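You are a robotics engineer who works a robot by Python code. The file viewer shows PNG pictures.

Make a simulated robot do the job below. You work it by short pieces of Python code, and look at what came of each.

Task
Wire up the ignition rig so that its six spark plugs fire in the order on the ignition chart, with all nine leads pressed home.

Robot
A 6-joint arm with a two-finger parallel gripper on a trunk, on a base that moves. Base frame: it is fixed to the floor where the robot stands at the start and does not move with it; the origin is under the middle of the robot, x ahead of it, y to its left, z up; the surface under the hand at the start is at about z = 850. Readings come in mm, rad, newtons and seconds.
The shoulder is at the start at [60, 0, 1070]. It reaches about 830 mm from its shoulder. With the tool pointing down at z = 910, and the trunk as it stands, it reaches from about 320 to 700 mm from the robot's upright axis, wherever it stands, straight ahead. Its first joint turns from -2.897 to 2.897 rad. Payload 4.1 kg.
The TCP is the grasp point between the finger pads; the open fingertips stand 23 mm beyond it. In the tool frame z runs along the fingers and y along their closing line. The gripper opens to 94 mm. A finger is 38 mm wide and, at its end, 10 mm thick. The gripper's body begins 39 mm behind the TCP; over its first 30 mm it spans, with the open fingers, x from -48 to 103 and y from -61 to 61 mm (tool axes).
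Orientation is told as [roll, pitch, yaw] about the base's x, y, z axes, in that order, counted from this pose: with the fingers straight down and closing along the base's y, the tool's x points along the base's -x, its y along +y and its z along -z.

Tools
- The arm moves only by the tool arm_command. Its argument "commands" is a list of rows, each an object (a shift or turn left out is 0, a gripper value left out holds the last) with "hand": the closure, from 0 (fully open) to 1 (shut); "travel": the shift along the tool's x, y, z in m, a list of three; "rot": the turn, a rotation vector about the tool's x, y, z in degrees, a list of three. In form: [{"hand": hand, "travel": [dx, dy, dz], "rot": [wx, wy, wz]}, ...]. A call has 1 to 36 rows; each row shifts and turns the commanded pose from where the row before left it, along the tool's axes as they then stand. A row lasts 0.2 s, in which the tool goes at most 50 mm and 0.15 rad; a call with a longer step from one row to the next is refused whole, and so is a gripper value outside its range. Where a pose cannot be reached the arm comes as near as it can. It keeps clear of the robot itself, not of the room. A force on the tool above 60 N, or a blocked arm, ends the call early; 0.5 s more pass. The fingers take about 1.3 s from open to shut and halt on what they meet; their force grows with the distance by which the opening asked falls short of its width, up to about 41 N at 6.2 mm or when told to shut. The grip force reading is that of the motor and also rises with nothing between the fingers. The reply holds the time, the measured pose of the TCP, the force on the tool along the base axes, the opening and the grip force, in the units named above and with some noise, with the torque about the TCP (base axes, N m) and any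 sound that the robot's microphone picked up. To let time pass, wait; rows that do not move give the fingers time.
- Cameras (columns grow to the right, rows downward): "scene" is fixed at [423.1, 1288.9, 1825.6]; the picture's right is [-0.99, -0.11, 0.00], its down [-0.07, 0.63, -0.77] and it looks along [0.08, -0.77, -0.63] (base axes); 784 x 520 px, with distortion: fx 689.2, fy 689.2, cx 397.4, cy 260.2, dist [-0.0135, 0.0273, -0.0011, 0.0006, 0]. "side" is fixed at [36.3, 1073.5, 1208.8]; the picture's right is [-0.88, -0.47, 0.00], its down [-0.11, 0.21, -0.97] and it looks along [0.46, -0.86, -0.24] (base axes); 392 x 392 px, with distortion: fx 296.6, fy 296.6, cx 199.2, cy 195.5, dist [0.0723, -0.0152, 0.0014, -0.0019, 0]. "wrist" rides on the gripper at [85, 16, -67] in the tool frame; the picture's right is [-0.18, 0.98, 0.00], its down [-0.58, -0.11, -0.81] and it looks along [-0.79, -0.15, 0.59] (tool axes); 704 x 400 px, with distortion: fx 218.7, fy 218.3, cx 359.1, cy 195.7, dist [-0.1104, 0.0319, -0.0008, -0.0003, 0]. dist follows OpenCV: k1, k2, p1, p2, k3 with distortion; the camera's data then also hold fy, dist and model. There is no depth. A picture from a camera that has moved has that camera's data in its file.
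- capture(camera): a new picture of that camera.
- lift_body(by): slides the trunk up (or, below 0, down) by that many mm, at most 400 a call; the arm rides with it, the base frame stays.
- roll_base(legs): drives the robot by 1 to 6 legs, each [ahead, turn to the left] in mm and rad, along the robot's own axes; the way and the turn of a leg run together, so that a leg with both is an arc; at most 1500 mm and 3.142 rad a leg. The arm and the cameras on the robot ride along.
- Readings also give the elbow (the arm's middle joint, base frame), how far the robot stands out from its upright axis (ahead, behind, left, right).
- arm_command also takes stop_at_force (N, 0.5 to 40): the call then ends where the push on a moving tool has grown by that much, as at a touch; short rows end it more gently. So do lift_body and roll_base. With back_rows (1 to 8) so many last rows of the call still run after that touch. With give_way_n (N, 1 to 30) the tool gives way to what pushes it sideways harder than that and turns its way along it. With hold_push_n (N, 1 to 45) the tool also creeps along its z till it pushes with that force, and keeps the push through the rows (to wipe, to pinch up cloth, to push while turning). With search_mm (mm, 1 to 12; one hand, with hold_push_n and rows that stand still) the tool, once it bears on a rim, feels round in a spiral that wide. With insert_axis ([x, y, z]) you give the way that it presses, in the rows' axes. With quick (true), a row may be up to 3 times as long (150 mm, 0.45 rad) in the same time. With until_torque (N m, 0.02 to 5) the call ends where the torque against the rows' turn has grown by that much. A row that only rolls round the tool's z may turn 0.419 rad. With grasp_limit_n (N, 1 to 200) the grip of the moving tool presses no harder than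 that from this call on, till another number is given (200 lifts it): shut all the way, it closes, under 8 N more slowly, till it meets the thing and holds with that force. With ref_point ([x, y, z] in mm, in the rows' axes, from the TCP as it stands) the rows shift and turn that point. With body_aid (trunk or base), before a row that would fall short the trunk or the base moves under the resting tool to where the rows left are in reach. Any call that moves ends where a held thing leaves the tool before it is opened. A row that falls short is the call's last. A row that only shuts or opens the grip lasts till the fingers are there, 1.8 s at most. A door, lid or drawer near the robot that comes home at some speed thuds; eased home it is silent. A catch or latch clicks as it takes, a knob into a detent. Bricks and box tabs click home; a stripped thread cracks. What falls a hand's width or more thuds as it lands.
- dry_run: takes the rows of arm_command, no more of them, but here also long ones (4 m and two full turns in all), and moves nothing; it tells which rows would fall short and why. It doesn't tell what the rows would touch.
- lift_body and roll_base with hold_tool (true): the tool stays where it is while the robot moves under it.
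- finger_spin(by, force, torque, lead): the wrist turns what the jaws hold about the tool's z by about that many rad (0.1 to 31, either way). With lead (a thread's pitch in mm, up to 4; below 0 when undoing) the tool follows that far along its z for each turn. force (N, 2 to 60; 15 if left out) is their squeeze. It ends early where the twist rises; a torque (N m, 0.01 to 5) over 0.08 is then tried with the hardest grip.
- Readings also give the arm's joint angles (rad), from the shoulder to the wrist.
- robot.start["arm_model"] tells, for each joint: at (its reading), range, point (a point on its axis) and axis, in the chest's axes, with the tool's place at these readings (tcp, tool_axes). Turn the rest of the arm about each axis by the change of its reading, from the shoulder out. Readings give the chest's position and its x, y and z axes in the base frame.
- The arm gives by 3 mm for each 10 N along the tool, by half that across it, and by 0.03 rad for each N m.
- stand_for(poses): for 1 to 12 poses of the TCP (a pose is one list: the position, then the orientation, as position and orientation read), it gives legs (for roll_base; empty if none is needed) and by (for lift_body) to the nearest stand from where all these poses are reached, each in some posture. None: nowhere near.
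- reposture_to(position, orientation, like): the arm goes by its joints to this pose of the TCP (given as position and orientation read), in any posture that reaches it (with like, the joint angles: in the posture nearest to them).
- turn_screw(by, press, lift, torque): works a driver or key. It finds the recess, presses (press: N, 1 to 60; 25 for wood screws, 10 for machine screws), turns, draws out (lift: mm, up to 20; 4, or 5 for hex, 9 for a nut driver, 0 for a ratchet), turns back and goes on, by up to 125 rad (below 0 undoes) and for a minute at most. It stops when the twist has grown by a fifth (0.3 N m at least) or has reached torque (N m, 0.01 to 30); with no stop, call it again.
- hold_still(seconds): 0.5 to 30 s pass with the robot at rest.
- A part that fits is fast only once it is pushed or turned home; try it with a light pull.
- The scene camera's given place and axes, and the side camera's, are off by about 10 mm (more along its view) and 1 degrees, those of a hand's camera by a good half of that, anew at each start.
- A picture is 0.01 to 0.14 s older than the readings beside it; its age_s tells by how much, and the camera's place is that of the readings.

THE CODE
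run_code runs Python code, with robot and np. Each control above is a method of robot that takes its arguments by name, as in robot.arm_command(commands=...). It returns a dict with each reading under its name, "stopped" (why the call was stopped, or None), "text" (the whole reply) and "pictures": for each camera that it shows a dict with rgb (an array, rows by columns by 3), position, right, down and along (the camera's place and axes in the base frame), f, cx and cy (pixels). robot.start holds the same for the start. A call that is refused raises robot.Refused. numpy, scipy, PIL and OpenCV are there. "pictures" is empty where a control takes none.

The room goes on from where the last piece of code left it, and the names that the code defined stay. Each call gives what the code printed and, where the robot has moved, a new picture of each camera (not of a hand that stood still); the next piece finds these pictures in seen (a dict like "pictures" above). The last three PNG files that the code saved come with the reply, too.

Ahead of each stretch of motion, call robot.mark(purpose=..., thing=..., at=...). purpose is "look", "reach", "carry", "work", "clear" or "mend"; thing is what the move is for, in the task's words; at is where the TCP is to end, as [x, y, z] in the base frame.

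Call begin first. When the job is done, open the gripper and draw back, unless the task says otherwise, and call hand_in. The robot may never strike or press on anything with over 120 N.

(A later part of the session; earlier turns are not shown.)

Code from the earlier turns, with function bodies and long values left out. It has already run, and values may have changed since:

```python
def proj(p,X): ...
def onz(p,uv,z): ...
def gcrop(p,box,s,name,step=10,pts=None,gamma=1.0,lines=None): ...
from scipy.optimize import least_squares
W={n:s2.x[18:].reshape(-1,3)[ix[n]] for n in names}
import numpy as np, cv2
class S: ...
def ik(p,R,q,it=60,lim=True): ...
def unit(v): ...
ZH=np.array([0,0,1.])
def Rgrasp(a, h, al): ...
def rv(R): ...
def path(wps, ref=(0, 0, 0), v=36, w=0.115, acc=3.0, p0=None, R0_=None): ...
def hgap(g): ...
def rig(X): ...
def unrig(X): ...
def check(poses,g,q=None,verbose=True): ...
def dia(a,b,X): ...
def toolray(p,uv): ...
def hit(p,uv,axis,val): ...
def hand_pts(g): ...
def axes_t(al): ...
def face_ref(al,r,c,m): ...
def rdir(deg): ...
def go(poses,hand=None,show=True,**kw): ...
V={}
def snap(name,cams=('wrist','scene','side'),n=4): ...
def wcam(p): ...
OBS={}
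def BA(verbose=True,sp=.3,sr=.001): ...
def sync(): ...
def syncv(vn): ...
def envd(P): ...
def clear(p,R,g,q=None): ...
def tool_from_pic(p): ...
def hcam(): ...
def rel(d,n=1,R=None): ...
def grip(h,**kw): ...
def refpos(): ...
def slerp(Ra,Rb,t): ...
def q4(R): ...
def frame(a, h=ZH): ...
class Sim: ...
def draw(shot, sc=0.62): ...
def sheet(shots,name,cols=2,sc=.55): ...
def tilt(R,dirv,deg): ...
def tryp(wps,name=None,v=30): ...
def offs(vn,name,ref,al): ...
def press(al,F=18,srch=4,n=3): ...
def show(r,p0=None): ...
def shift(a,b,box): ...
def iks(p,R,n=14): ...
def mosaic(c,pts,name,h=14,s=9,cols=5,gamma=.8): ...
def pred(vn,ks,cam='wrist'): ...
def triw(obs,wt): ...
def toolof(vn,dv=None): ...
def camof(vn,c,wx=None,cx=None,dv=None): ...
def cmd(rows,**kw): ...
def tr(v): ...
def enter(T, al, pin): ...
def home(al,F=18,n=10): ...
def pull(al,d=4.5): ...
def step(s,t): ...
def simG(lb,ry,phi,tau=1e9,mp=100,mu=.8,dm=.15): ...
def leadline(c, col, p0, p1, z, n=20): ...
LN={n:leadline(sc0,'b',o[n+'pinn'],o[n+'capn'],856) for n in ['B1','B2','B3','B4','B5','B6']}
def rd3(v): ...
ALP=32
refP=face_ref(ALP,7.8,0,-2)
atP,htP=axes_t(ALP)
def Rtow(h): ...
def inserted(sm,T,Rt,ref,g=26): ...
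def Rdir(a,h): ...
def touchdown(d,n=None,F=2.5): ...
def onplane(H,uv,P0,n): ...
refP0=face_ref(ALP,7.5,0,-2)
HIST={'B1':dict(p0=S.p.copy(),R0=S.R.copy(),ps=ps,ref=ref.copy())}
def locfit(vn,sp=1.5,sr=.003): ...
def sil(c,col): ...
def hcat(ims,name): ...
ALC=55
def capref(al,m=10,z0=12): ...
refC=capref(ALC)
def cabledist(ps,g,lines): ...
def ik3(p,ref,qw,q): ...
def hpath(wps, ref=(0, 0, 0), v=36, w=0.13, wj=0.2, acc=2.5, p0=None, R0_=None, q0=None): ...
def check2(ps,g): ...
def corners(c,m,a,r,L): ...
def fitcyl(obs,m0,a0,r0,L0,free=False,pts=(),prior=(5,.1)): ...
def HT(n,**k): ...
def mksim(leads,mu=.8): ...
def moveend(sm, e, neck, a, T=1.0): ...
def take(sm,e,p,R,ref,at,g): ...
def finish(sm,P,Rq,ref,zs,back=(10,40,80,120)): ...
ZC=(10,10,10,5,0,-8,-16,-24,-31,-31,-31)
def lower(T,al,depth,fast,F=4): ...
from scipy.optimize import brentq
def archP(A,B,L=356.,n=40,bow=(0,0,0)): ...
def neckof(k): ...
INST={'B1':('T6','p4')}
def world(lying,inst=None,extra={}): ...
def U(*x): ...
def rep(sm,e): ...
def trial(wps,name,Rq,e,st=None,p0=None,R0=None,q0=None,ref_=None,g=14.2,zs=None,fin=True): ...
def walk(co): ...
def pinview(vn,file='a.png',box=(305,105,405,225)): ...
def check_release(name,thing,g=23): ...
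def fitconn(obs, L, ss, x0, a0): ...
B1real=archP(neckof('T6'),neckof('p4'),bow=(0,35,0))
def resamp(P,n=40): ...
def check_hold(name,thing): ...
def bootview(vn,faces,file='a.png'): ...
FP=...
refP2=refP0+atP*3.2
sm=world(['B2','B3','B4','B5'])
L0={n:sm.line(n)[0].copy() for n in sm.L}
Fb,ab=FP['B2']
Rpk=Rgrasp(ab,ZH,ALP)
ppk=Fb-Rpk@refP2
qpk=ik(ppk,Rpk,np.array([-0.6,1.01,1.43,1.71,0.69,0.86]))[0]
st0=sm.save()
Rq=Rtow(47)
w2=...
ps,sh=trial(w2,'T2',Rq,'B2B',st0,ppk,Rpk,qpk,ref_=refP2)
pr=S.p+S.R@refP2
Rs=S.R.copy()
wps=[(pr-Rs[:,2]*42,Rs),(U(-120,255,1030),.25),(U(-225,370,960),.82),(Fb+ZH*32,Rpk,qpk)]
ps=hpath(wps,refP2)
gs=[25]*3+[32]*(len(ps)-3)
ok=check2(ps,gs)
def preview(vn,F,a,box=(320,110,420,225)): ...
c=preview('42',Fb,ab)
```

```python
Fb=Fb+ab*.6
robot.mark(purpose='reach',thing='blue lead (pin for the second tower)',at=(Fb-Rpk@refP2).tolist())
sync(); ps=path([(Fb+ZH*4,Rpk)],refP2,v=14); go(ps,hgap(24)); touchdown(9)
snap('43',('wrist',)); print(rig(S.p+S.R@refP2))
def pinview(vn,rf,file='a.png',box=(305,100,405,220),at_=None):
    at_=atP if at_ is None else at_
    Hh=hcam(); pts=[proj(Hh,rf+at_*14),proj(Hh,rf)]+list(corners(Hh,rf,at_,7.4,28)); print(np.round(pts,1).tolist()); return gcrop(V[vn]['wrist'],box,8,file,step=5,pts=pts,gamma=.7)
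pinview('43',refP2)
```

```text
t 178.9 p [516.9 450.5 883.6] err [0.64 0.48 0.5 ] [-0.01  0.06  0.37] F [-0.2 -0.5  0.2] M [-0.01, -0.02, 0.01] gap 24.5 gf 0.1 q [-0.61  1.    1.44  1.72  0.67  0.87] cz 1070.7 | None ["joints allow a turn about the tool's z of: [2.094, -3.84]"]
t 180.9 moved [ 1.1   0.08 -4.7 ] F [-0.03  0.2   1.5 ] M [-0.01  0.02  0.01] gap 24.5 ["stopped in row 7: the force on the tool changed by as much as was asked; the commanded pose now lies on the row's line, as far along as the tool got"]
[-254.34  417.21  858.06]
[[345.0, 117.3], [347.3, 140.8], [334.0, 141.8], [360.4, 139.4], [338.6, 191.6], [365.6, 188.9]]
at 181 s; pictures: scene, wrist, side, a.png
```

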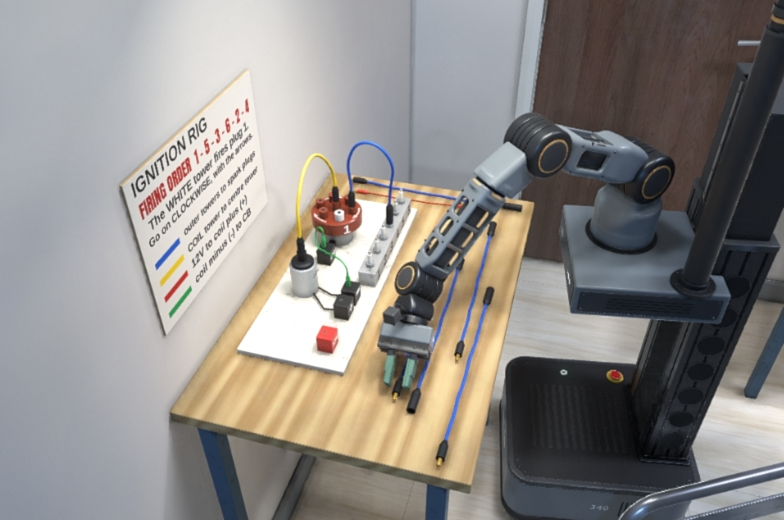

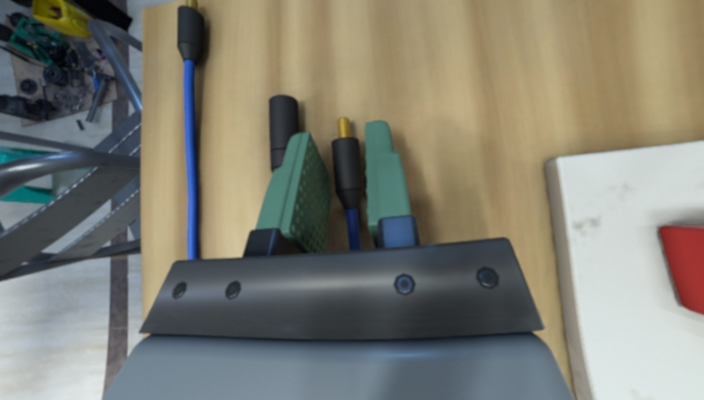

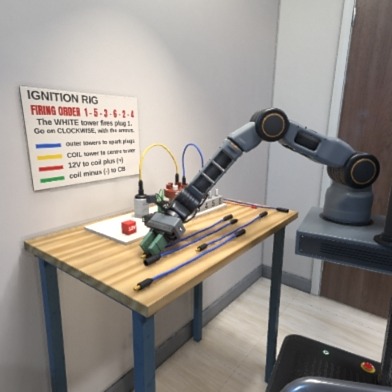

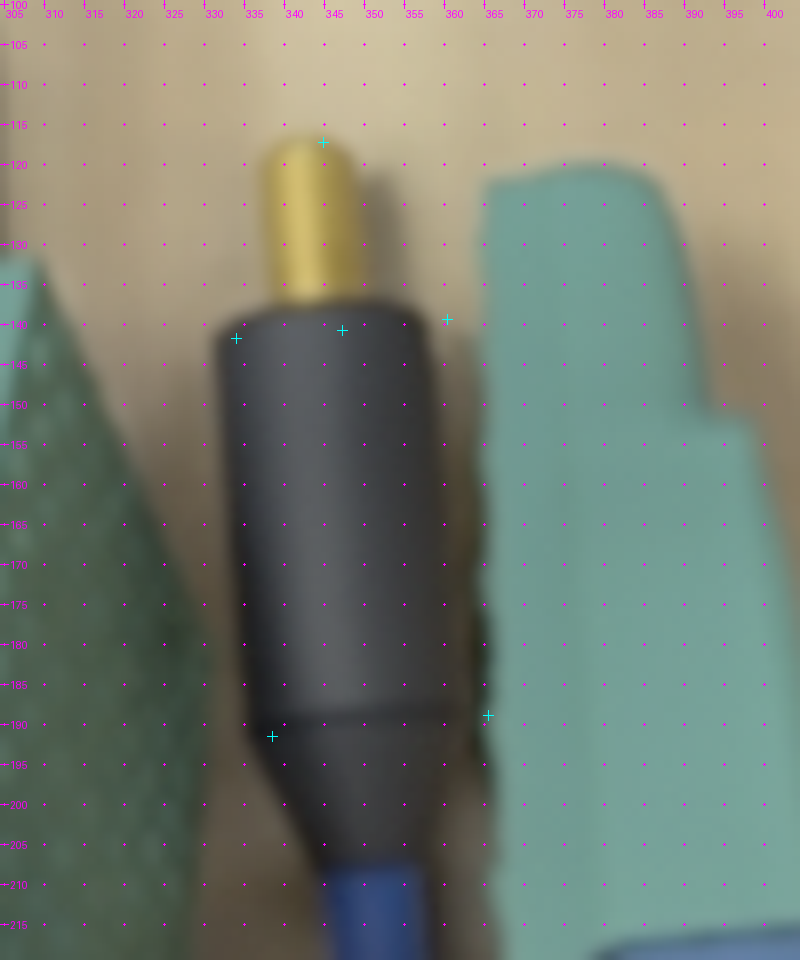

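```python
grip(1.0); snap('44',('wrist',)); ref=refP2+atP*.4; al=ALP; pinview('44',ref,'b.png')
assert 13.5<S.gap<15
sync(); ps=hpath(w2,ref); assert check2(ps,14.3)
HIST['B2']=dict(p0=S.p.copy(),R0=S.R.copy(),ps=ps,ref=ref.copy())
robot.mark(purpose='carry',thing='blue lead to the second tower (clockwise from white)',at=(W['T2']-Rq@ref).tolist())
r=go(ps); snap('45')
pp=pred('45',['T1','T2','T3','T4','T5']); print(pp)
Hh=hcam(); gcrop(V['45']['wrist'],(240,10,420,170),6,'a.png',pts=list(pp.values())+[proj(Hh,ref+atP*14)],gamma=.8)
```

```text
gap 14.7 gf 40.6 F [0.  0.2 0.3] p [517.5 451.3 877.6] None []
[[344.9, 116.6], [347.2, 140.2], [334.0, 141.1], [360.4, 138.7], [338.5, 190.8], [365.5, 188.2]]
rows 29 err 0.0 limit margin 0.45 j6 0.59 1.35 end [-0.24  1.03  0.76 -0.56  1.21  1.4 ] {'finger': (5.7, 'table', 0), 'body': (18.4, 'table', 0), 'cam': (63.8, 'coilboot', 28), 'arm': (68.4, 'table', 0)}
t 187.8 p [ 715.4   73.7 1010.3] err [-1.74 -0.13 -2.19] [ 0.06 -0.14 -0.24] F [ 0.4 -0.3 -0.3] M [-0.01, -0.02, 0.0] gap 14.7 gf 41.0 q [-0.24  1.03  0.76 -0.56  1.2   1.41] cz 1070.7 | None ["joints allow a turn about the tool's z of: [1.571, -4.363]"]
{'T1': array([279.93,  90.41]), 'T2': array([346.51, 104.09]), 'T3': array([345.95, 128.95]), 'T4': array([306.12, 141.  ]), 'T5': array([257.56, 136.95])}
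at 190 s; pictures: scene, wrist, side, b.png, a.png
```

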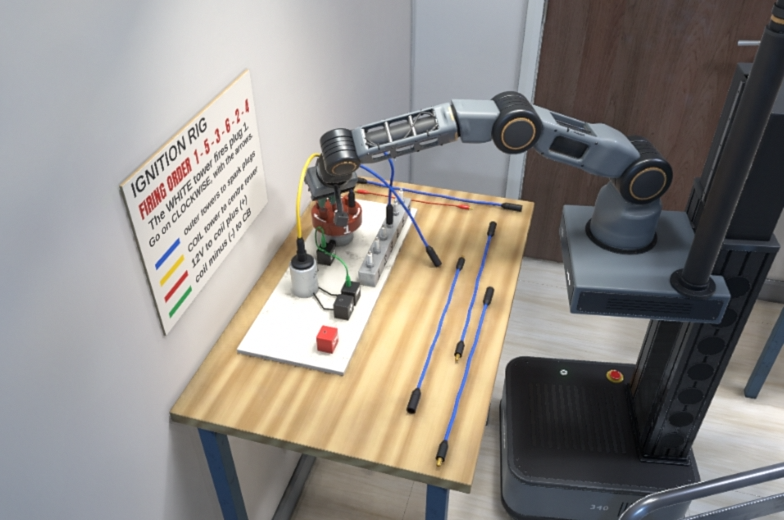

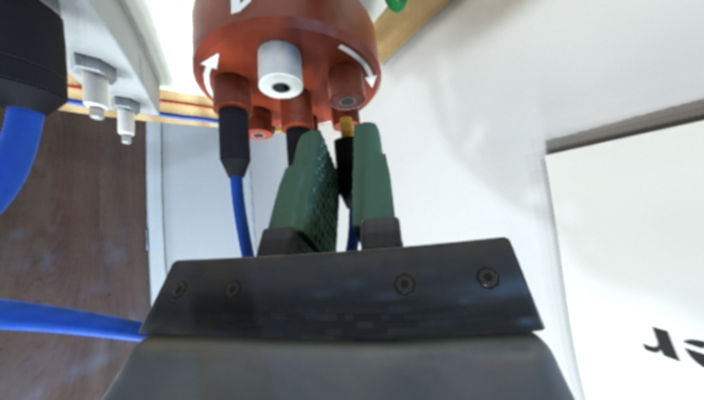

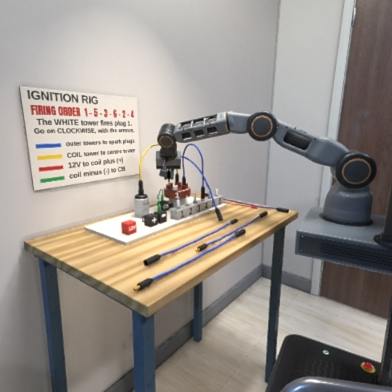

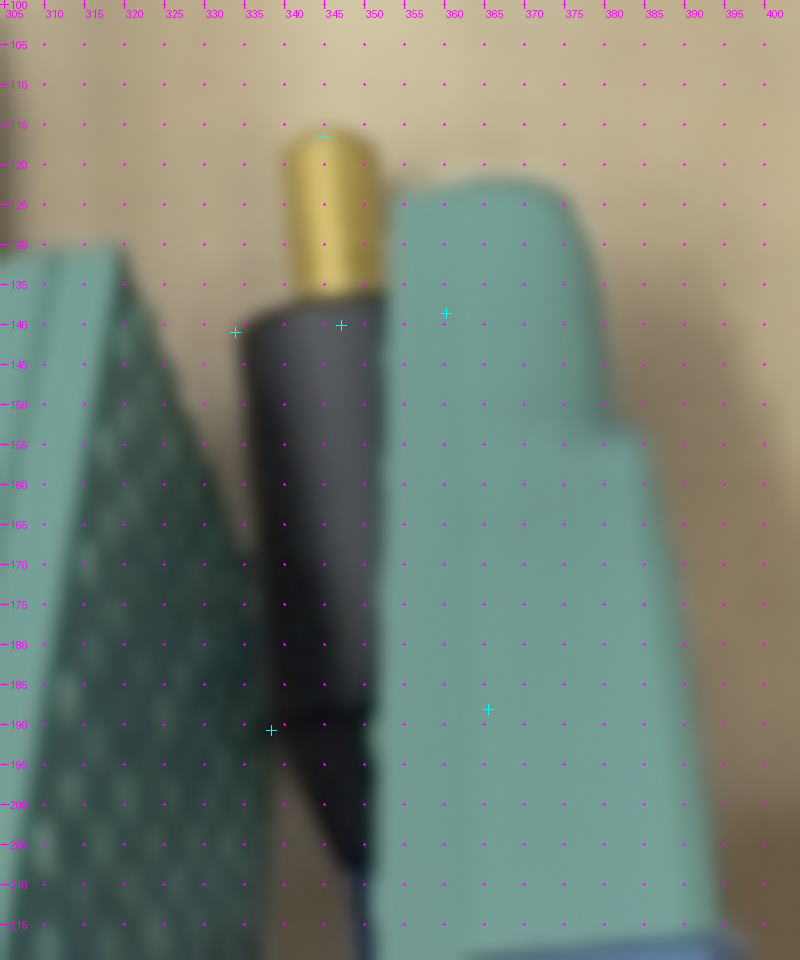

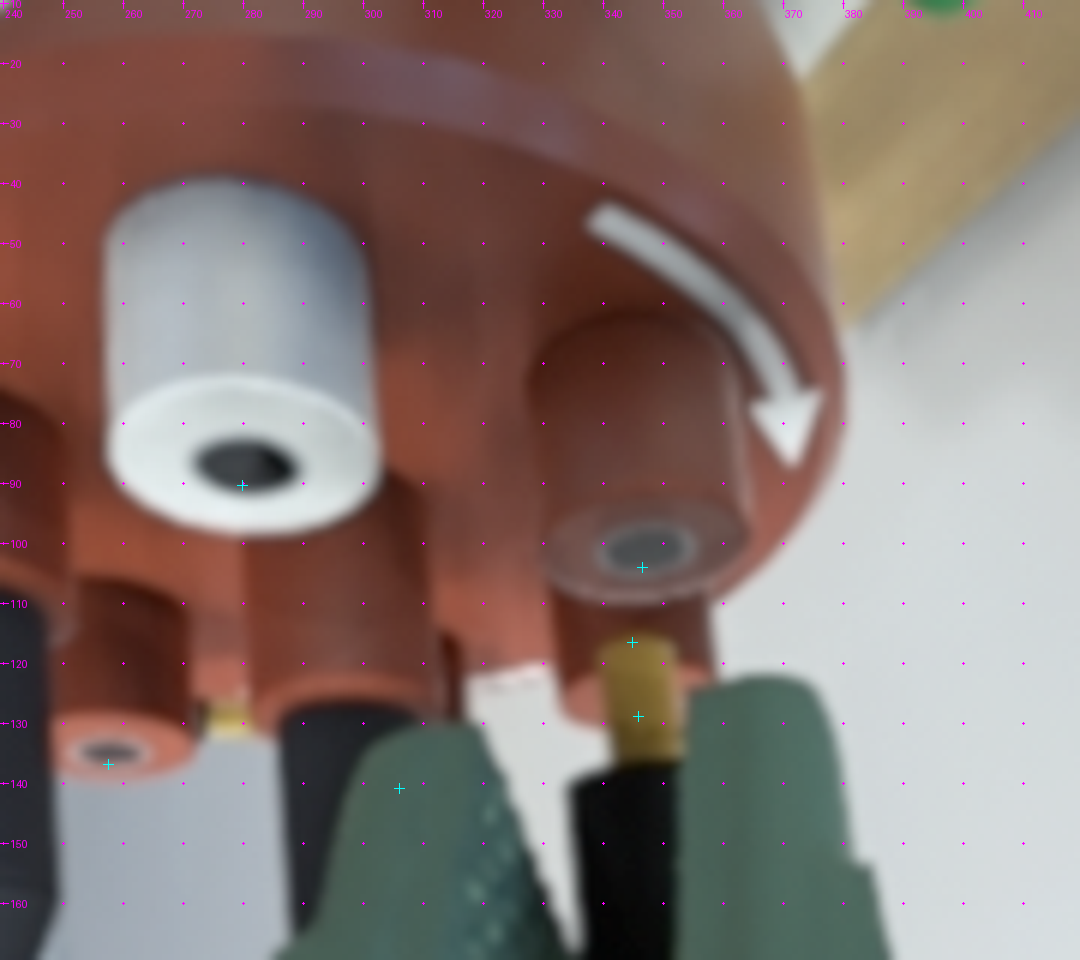

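```python
OBS[('45','wrist')]={'T1':(280.4,87),'T2':(347.2,101),'T5':(258,134.8),'T3':(345.8,126.2,1.2)}
locfit('45'); T=offs('45','T2',ref+np.array([0,.2,0]),al)
robot.mark(purpose='work',thing='blue lead into the second tower',at=(S.p+S.R@T).tolist())
sync(); enter(T,al,14); r=press(al,F=26,srch=3)
if 'snap' in r['text']: check_hold('T2','blue lead in the second tower')
snap('46'); c=camof('46','scene'); c2=camof('46','side')
a=gcrop(c,(410,225,460,275),16,None,step=5,gamma=.7); b=gcrop(c2,(202,192,237,227),23,None,step=5,gamma=.7); hcat([a,b],'a.png')
```

```text
dv [-0.26 -0.65  1.49 -0.01 -0.02 -0.02] res [0.1, -0.0, -0.1, 0.2, -0.1, -0.1, 0.6, 0.5]
T2 along 23.33  toward hand -0.40  y 1.85 | tool(fit)-reading [-0.26 -0.65  1.49]
t 192.7 moved [ 1.64 -0.74 -9.5 ] F [1.78 0.3  1.2 ] M [ 0.03 -0.14  0.04] gap 14.7 ["stopped in row 7: the force on the tool changed by as much as was asked; the commanded pose now lies on the row's line, as far along as the tool got"]
left to home 13.8
moved [  0.62   1.12 -13.8 ] F [-5.87 -0.07  0.9 ] M [0.0, 0.18, -0.09] gap 14.7 t 196.6
mean force: [1.08, 0.48, 9.32]
joints allow a turn about the tool's z of: [1.396, -4.363]
the tool went since the first touch: [0.8, 1.2, -13.2]
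heard: snap
stopped in row 3: it sank and bears again, or is held from two sides; the commanded pose is now the measured one
t 197.4 moved [ 0.23 -0.16  0.2 ] F [-3.6 -0.3 -7.8] M [ 0.1   0.21 -0.07] gap 14.7 ['mean force: [-3.03, 0.04, -7.26]']
pull 7.7 N, moved 0.2
at 197 s; pictures: scene, wrist, side, a.png
```

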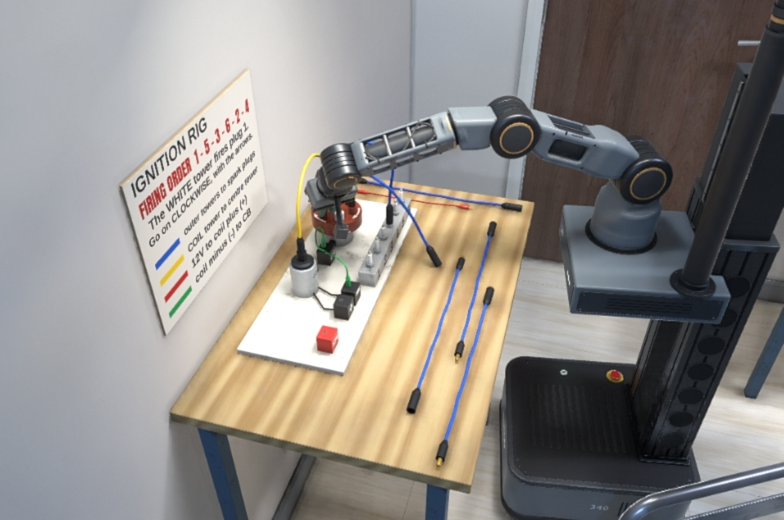

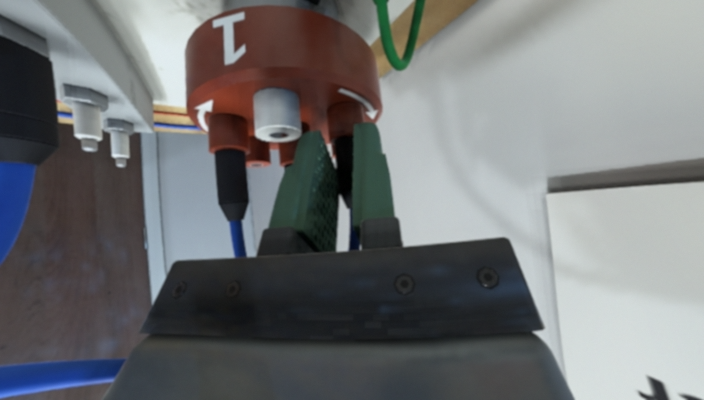

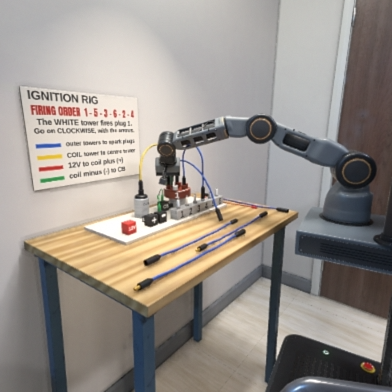

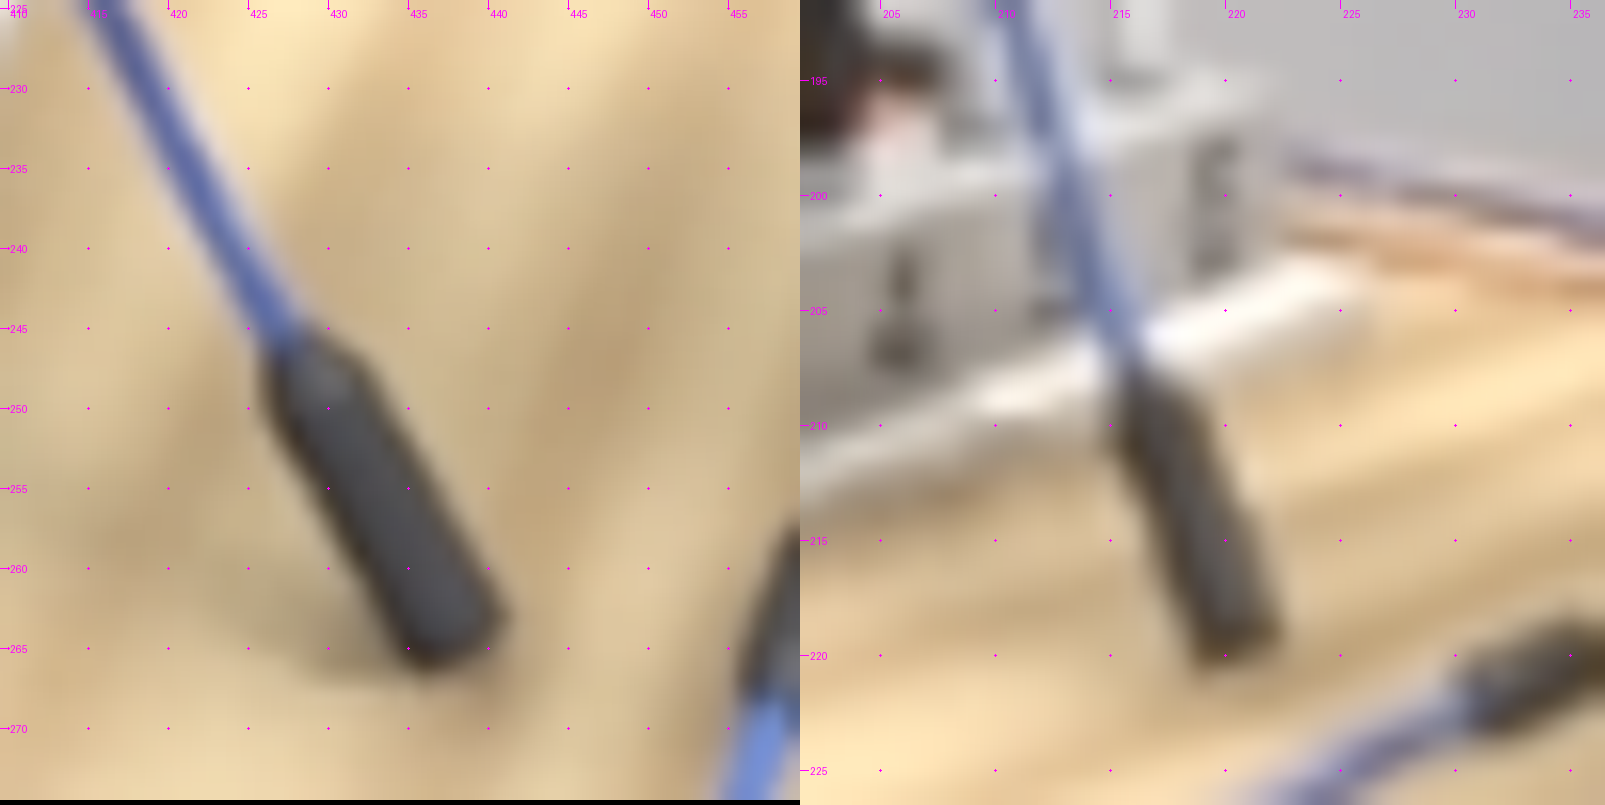

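```python
nk,aF=fitconn([(c,0,(427.3,246),.5),(c2,0,(215.8,207.6),.5),(c,1,(437.6,264),.6),(c2,1,(220.5,219.8),.5)],52.5,[0,52.5],U(-220,40,900),rd3([-.45,0,-.9]))
Mc=nk+aF*52.5; print(rig(nk),S.Rr.T@aF,rig(Mc))
for hh in (-35,-25,-15,15,25):
    Rg=Rgrasp(aF,rdir(hh),ALC); Rq=Rgrasp(-ZH,rdir(hh),ALC); pq=W['p5']-ZH*31.5-Rq@refC
    print(hh,[q.round(2).tolist() for q in iks(Mc-Rg@refC,Rg,8) if q[4]>0],'|',[q.round(2).tolist() for q in iks(pq,Rq,10) if q[4]>0],clear(pq,Rq,27),cabledist([(pq,Rq)],17,[unrig(B1real)]))
print(refC,ALC,S.q)
```

```text
res [-0.1  0.1 -0.2 -1.  -0.3  0.2  0.8  0.7  0. ]
[-219.92   27.04  899.51] [-0.47 -0.01 -0.88] [-244.62   26.59  853.19]
-35 [[-0.02, 0.5, 2.22, 1.61, 0.45, -1.85]] | [[0.24, 0.53, 2.09, 2.04, 0.62, -2.57]] [(8.0, 'finger', 'p5'), (25.4, 'body', 'p6'), (43.5, 'cam', 'table')] [22]
-25 [[-0.1, 0.46, 2.25, 1.8, 0.28, -1.85]] | [[0.18, 0.5, 2.15, 2.38, 0.55, -2.73]] [(8.0, 'finger', 'p5'), (31.5, 'body', 'p6'), (43.5, 'cam', 'table')] [23]
-15 [[-0.18, 0.44, 2.26, 2.25, 0.09, -2.11]] | [[0.11, 0.48, 2.18, 2.78, 0.5, -2.94]] [(8.0, 'finger', 'p5'), (38.3, 'body', 'p6'), (43.5, 'cam', 'table')] [23]
15 [[-0.41, 0.52, 2.11, -1.08, 0.52, 1.76]] | [[-0.1, 0.51, 2.13, -2.27, 0.57, 2.67]] [(8.0, 'finger', 'p5'), (17.5, 'body', 'p4'), (43.5, 'cam', 'table')] [11]
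25 [[-0.45, 0.58, 2.02, -0.97, 0.7, 1.8]] | [[-0.15, 0.54, 2.07, -1.94, 0.65, 2.53]] [(8.0, 'finger', 'p5'), (10.6, 'body', 'p4'), (43.5, 'cam', 'table')] [2]
[26.11  0.   30.28] 55 [-0.25  1.05  0.8  -0.62  1.16  1.46]
at 197 s; pictures: none, as the robot has not moved
```

```python
def drapeP(A,B,aB,L=356.,n=40,side=(0,0,0)):
    A=np.array(A,float);B=np.array(B,float); t=np.linspace(0,1,200)[:,None]; side=np.array(side,float)
    def cv(k): return (1-t)**3*A+3*(1-t)**2*t*(A+ZH*k*.85+side*.3)+3*(1-t)*t*t*(B-aB*k*1.15+side)+t**3*B
    ln=lambda k:np.linalg.norm(np.diff(cv(k),axis=0),axis=1).sum()-L
    return resamp(cv(brentq(ln,1,500)),n)
def capworld(n,tower,nk,aF,lying,side=(0,0,0)):
    sm=world(lying,extra={n:dict(HT(n),P=drapeP(neckof(tower),rig(nk),S.Rr.T@aF,side=side))}); moveend(sm,n+'A',neckof(tower),-ZH,.1); return sm
Rg=Rgrasp(aF,rdir(-30),ALC); pg=Mc-Rg@refC; qg=ik(pg,Rg,np.array([-.05,.48,2.23,1.7,.36,-1.85]))[0]; atC=axes_t(ALC)[0]
sm=capworld('B2','T2',nk,aF,[]); take(sm,'B2B',pg,Rg,refC,atC,16.2); st1=sm.save(); L0={n:sm.line(n)[0].copy() for n in sm.L}
Rq=Rgrasp(-ZH,rdir(-30),ALC)
w5=[(U(-238,26,915),Rg),(U(-200,10,1055),Rgrasp(rd3([-.5,0,-.86]),rdir(-30),ALC)),(U(-165,-60,1075),Rgrasp(rd3([-.35,-.2,-.9]),rdir(-32),ALC)),(U(-125,-78,1000),Rgrasp(rd3([-.1,-.06,-1]),rdir(-31),ALC)),(W['p5']+ZH*10,Rq)]
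ps,sh=trial(w5,'p5',Rq,'B2B',st1,pg,Rg,qg,ref_=refC,g=16.2,zs=ZC); sheet(sh,'a.png'); print(S.Qplan[::3].round(2))
```

```text
rows 20 err 0.0 limit margin 0.33 j6 0.37 0.76 end [ 0.22  0.4   2.12  2.05  0.52 -2.47] {'finger': (11.4, 'table', 0), 'body': (52.3, 'table', 0), 'cam': (47.4, 'table', 0), 'arm': (123.9, 'p4', 0)}
B2B neck [-117.  -75. 1001.] dir [-0. -0. -1.] moved {'B1': 0, 'Y': 7}
B2B neck [-117.  -75.  960.] dir [ 0. -0. -1.] moved {'B1': 1, 'Y': 4}
[[-0.06  0.47  2.24  1.66  0.37 -1.8 ]
 [-0.05  0.29  2.21  1.17  0.4  -1.28]
 [ 0.02  0.16  2.01  0.76  0.7  -0.78]
 [ 0.09  0.13  1.88  0.42  0.71 -0.73]
 [ 0.19  0.19  1.98  0.92  0.51 -1.31]
 [ 0.21  0.28  2.06  1.51  0.43 -1.91]
 [ 0.21  0.39  2.12  2.01  0.51 -2.43]]
at 197 s; pictures: a.png
```

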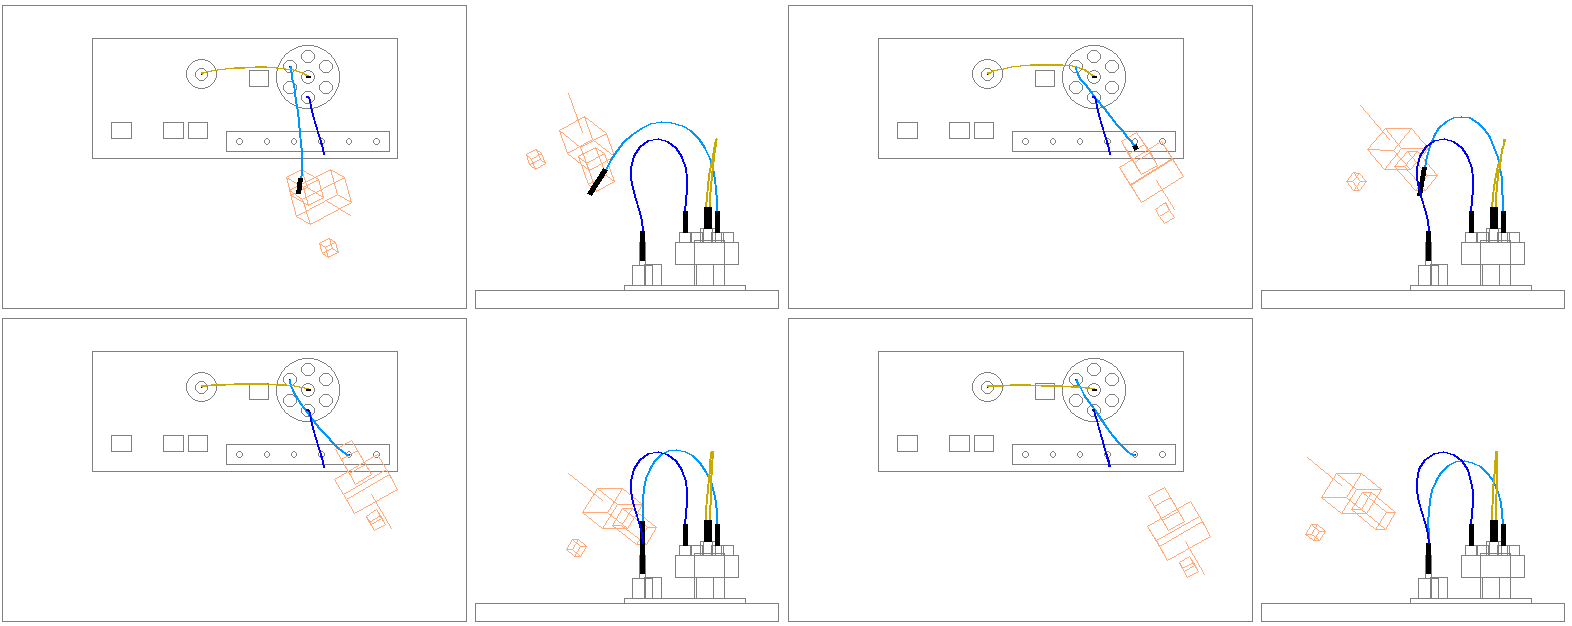

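```python
sync(); pr=S.p+S.R@refC; Rs=S.R.copy()
wps=[(pr-Rs[:,2]*45+rdir(47)*8,Rs),(U(-90,115,1030),.1),(U(-235,95,1010),.55),(U(-275,25,935),.95),(Mc-Rg[:,2]*48,Rg,qg)]
ps=hpath(wps,refC); gs=[23]*3+[40]*(len(ps)-3); ok=check2(ps,gs)
B2d=drapeP(neckof('T2'),rig(nk),S.Rr.T@aF); cds=[cabledist(ps,36,[unrig(L)]) for L in (B1real,B2d,archP(neckof('TC'),neckof('coil')))]; print(*cds,sep='\n')
print([tuple(rig(p).round().astype(int)) for p,R in ps])
```

```text
rows 23 err 0.0 limit margin 0.21 j6 0.39 1.22 end [-0.01  0.32  2.32  1.44  0.39 -1.62] {'finger': (2.7, 'T2boot', 0), 'body': (43.4, 'T6boot', 0), 'cam': (60.5, 'coilboot', 0), 'arm': (107.4, 'coilboot', 0)}
[12, 17, 32, 44, 55, 55, 52, 51, 51, 53, 57, 64, 71, 79, 86, 91, 97, 103, 109, 114, 107, 100, 97]
[-2, 0, 17, 25, 34, 38, 37, 38, 39, 41, 44, 49, 53, 58, 59, 57, 54, 49, 44, 38, 28, 22, 22]
[6, 6, 9, 20, 34, 50, 63, 78, 93, 109, 125, 141, 155, 169, 181, 192, 203, 213, 222, 227, 225, 217, 215]
[(3, 51, 993), (-5, 61, 1009), (-24, 79, 1032), (-46, 96, 1052), (-65, 107, 1065), (-83, 110, 1068), (-100, 107, 1066), (-116, 105, 1064), (-133, 102, 1061), (-150, 99, 1058), (-167, 96, 1055), (-185, 93, 1051), (-200, 90, 1047), (-214, 88, 1043), (-225, 83, 1038), (-236, 75, 1031), (-245, 64, 1023), (-254, 52, 1013), (-260, 39, 1000), (-265, 25, 983), (-260, 10, 955), (-252, 3, 937), (-250, 0, 931)]
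at 197 s; pictures: none, as the robot has not moved
```

```python
robot.mark(purpose='clear',thing='blue lead in the second tower',at=S.p.tolist()); grip(hgap(23))
robot.mark(purpose='reach',thing='blue lead cap (for spark plug 5)',at=pg.tolist())
r=go(ps,[hgap(g) for g in gs]); snap('47')
def capview(vn,M,a,box,file='a.png',sc=7):
    c=camof(vn,'wrist'); pts=list(corners(c,M,a,8.33,42.4))+[proj(c,M-a*52.5)]; print(np.round(pts,1).tolist()); gcrop(c,box,sc,file,step=5,pts=pts,gamma=.6); return c
cA=capview('47',Mc,aF,(290,20,400,170))
```

```text
gap 23.3 gf 0.1 F [ 0.2 -0.4  0.2] p [718.1  73.5 987.4] None []
t 203.6 p [461.6  68.4 933. ] err [ 3.24 -0.53  1.73] [-0.29 -0.67  0.36] F [-0.2 -0.5 -0.2] M [0.05, 0.02, -0.03] gap 40.4 gf 0.0 q [-0.    0.32  2.31  1.44  0.39 -1.63] cz 1070.2 | None ["joints allow a turn about the tool's z of: [4.538, -1.396]"]
[[326.0, 54.5], [354.6, 50.2], [338.0, 128.7], [364.7, 124.7], [353.8, 143.0]]
at 204 s; pictures: scene, wrist, side, a.png
```

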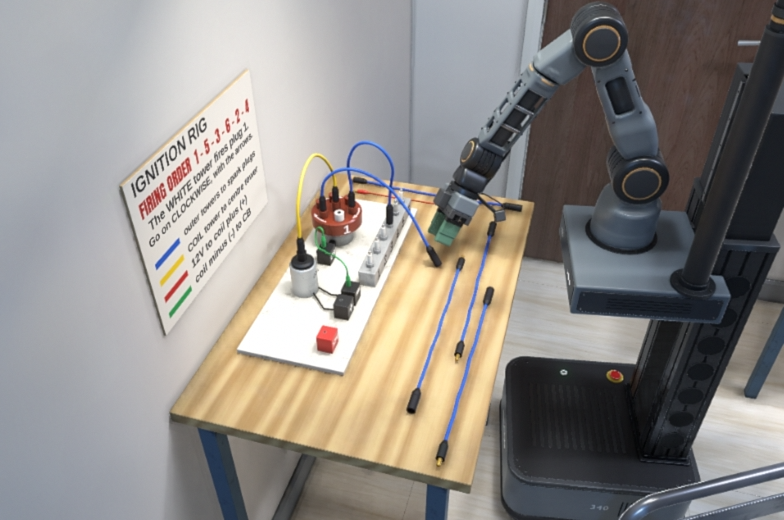

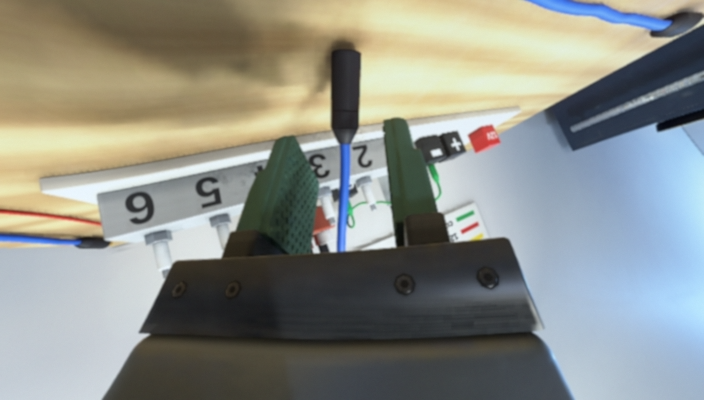

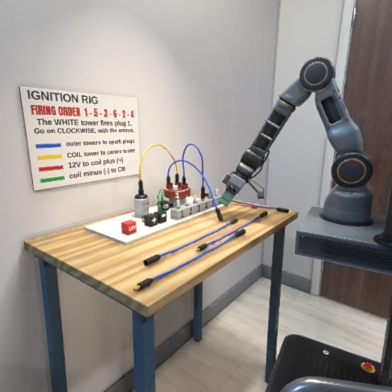

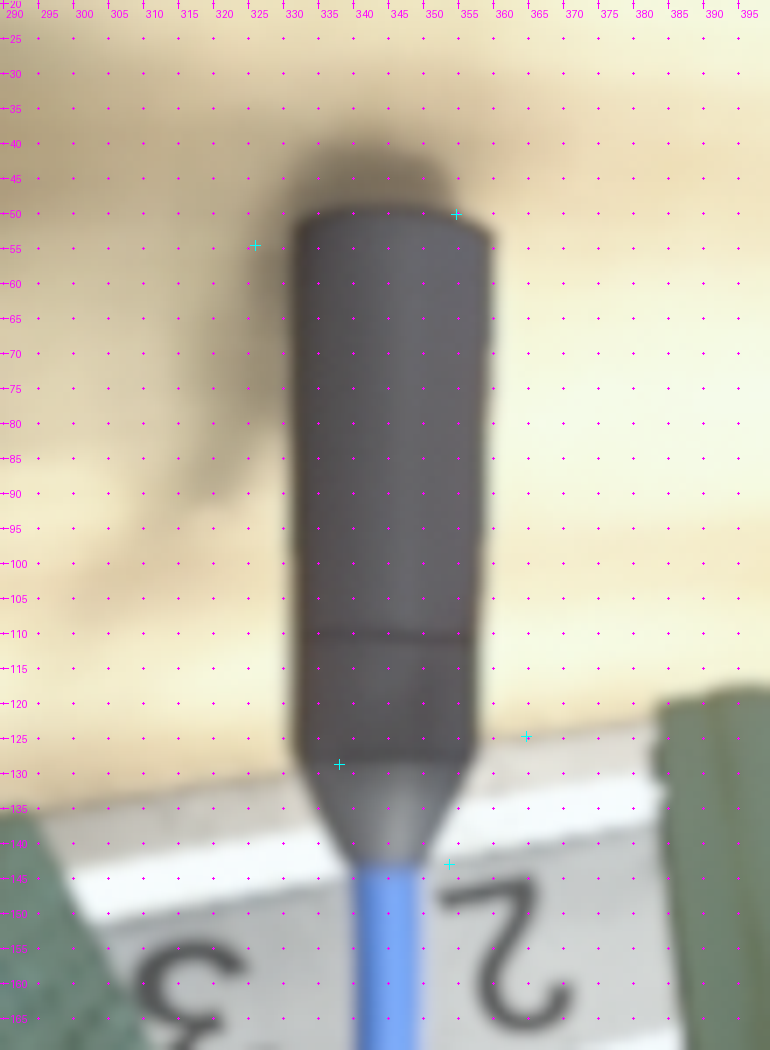

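```python
cs,cd_=camof('46','scene'),camof('46','side')
ptsF=[(cA,52.5,np.array((344.7,143)),.6),(cs,52.5,np.array((427.3,246)),.6),(cd_,52.5,np.array((215.8,207.6)),.6),(cs,0,np.array((437.6,264)),.7),(cd_,0,np.array((220.5,219.8)),.6)]
obsF=[(cA,[(331.2,52),(360.3,53.3),(331,127),(358,127.5)])]
m,a2,_,_=fitcyl(obsF,Mc,aF,8.33,42.4,pts=ptsF,prior=(5,.2)); print(rig(m),S.Rr.T@a2)
for hh in (-30,-25,-20):
    Rg=Rgrasp(a2,rdir(hh),ALC); print(hh,np.degrees(rv(S.R.T@Rg)),S.R.T@(m-Rg@refC-S.p),ik(m-Rg@refC,Rg,S.q))
```

```text
fit rms 0.57
[-245.35   29.56  853.89] [-0.53  0.14 -0.83]
-30 [-9.32 -0.93  6.28] [ 4.24 -2.97 48.8 ] (array([ 0.03,  0.53,  2.21,  1.62,  0.56, -1.76]), 0.0017443976958769)
-25 [-5.26 -0.47  9.16] [ 4.13 -2.13 48.69] (array([-0.01,  0.51,  2.23,  1.67,  0.48, -1.72]), 0.0004495379950354839)
-20 [-1.06  0.   12.12] [ 3.96 -1.26 48.64] (array([-0.04,  0.49,  2.24,  1.71,  0.39, -1.67]), 0.00018175714492584178)
at 204 s; pictures: none, as the robot has not moved
```

```python
Rg=Rgrasp(a2,rdir(-26),ALC)
robot.mark(purpose='reach',thing='blue lead cap (for spark plug 5)',at=(m-Rg@refC).tolist())
sync(); ps=path([(m-Rg[:,2]*26,Rg),(m,Rg)],refC,v=16); check(ps,32); r=go(ps,hgap(32)); snap('48',('wrist',))
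cB=capview('48',m,a2,(290,70,400,235),sc=6.5)
```

```text
rows 7 ikerr 0.0 max dq 0.06 qmin [-0.    0.33  2.22  1.45  0.4  -1.73] qmax [ 0.04  0.51  2.31  1.66  0.51 -1.63] end [-0.    0.51  2.22  1.66  0.5  -1.73] {'finger': (2.0, 'table', 6), 'body': (39.8, 'table', 6), 'cam': (43.6, 'table', 6), 'arm': (116.0, 'p4', 6)}
t 205.4 p [476.1  82.1 888.8] err [-2.77 -1.86 -1.13] [ 0.22  0.36 -0.22] F [ 0.2 -0.3 -0.1] M [0.04, -0.03, 0.06] gap 32.6 gf 0.1 q [ 0.    0.51  2.23  1.66  0.5  -1.73] cz 1070.2 | None ["joints allow a turn about the tool's z of: [4.712, -1.222]"]
[[319.5, 111.1], [355.4, 105.1], [336.8, 198.0], [369.0, 192.3], [356.1, 212.7]]
at 205 s; pictures: scene, wrist, side, a.png
```

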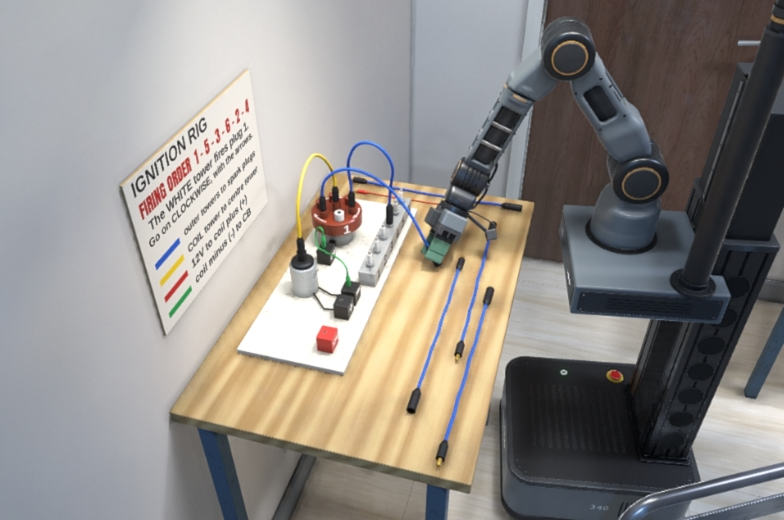

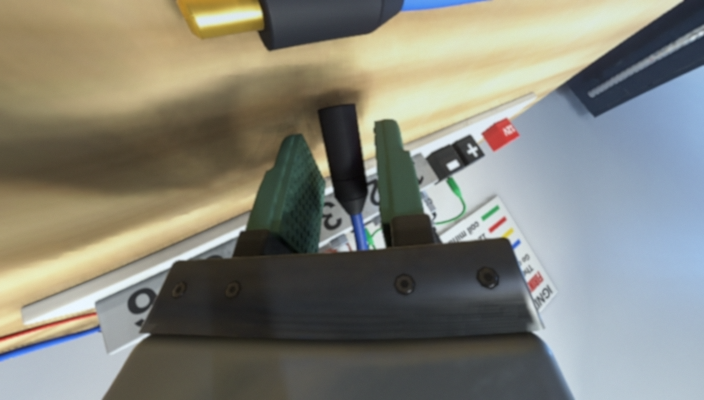

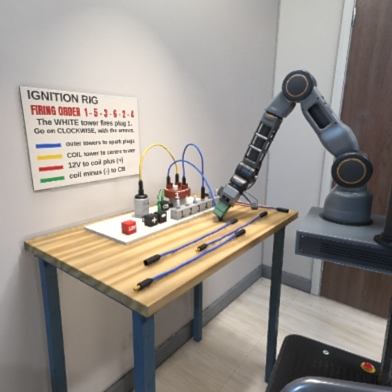

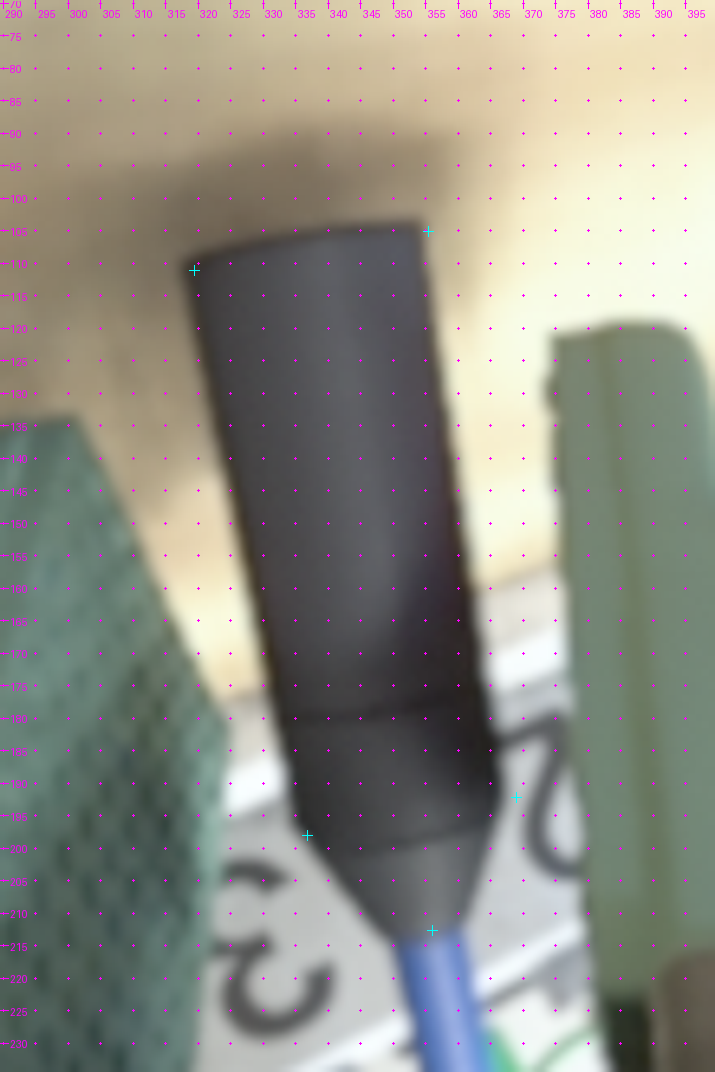

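```python
def inhand(obsA,ptsA,cB,cornB,neckB,m,a,r=8.33,L=42.4,Ln=52.5,extra=()):
    # the near view counts in full; the earlier views may be shifted by the arm's play
    b1=unit(np.cross(a,[.3,.5,.8])); b2=np.cross(a,b1)
    def f(x):
        mm=m+x[:3]; aa=unit(a+b1*x[3]+b2*x[4]); mo=mm+x[5:8]; o=list(((corners(cB,mm,aa,r,L)-np.array(cornB))/[.35,.7]).ravel())+list((proj(cB,mm-aa*Ln)-np.array(neckB))/.7)
        for s_,uv,sg in extra: o+=list((proj(cB,mm-aa*s_)-np.array(uv))/sg)
        for c_,Uv in obsA: o+=list(((corners(c_,mo,aa,r,L)-np.array(Uv))/[.35,.7]).ravel())
        for c_,s_,uv,sg in ptsA: o+=list((proj(c_,mo-aa*s_)-uv)/sg)
        return np.r_[o,x[5:8]/1.2]
    s=least_squares(f,np.zeros(8),x_scale=[1,1,1,.02,.02,1,1,1]); x=s.x; mt=S.R.T@(m+x[:3]-S.p); att=S.R.T@unit(a+b1*x[3]+b2*x[4]); an=float(np.degrees(np.arctan2(att[0],att[2])))
    print('rms %.2f'%np.sqrt((s.fun**2).mean()),'play',x[5:8],'in hand',mt,att,an); return mt,att,an
mt,att,al=inhand(obsF,ptsF,cB,[(317.3,109.2),(354.6,103),(334.6,196.8),(367,191.8)],(355.3,213.3),m,a2)
dy=(mt-att*25)[1]; sync(); cmd([dict(tr([0,dy,0]),hand=hgap(26)),{'hand':1.0}] if abs(dy)>1.5 else [{'hand':1.0}]); snap('49',('wrist',))
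ref=mt*[1,0,1]; at,ht=axes_t(al); Hh=hcam()
gcrop(V['49']['wrist'],(290,70,400,235),6,'a.png',step=5,pts=list(corners(Hh,ref,at,8.33,42.4))+[proj(Hh,ref-at*52.5)],gamma=.6)
```

```text
rms 0.80 play [1.31 0.73 0.43] in hand [24.52  0.82 30.63] [ 0.82 -0.    0.57] 54.945814831348784
t 206.4 moved [-0.13  0.18  0.2 ] F [0.76 0.33 0.9 ] M [ 0.   -0.03  0.  ] gap 16.6 ['mean force: [-0.08, 0.05, 0.49]']
at 206 s; pictures: scene, wrist, side, a.png
```

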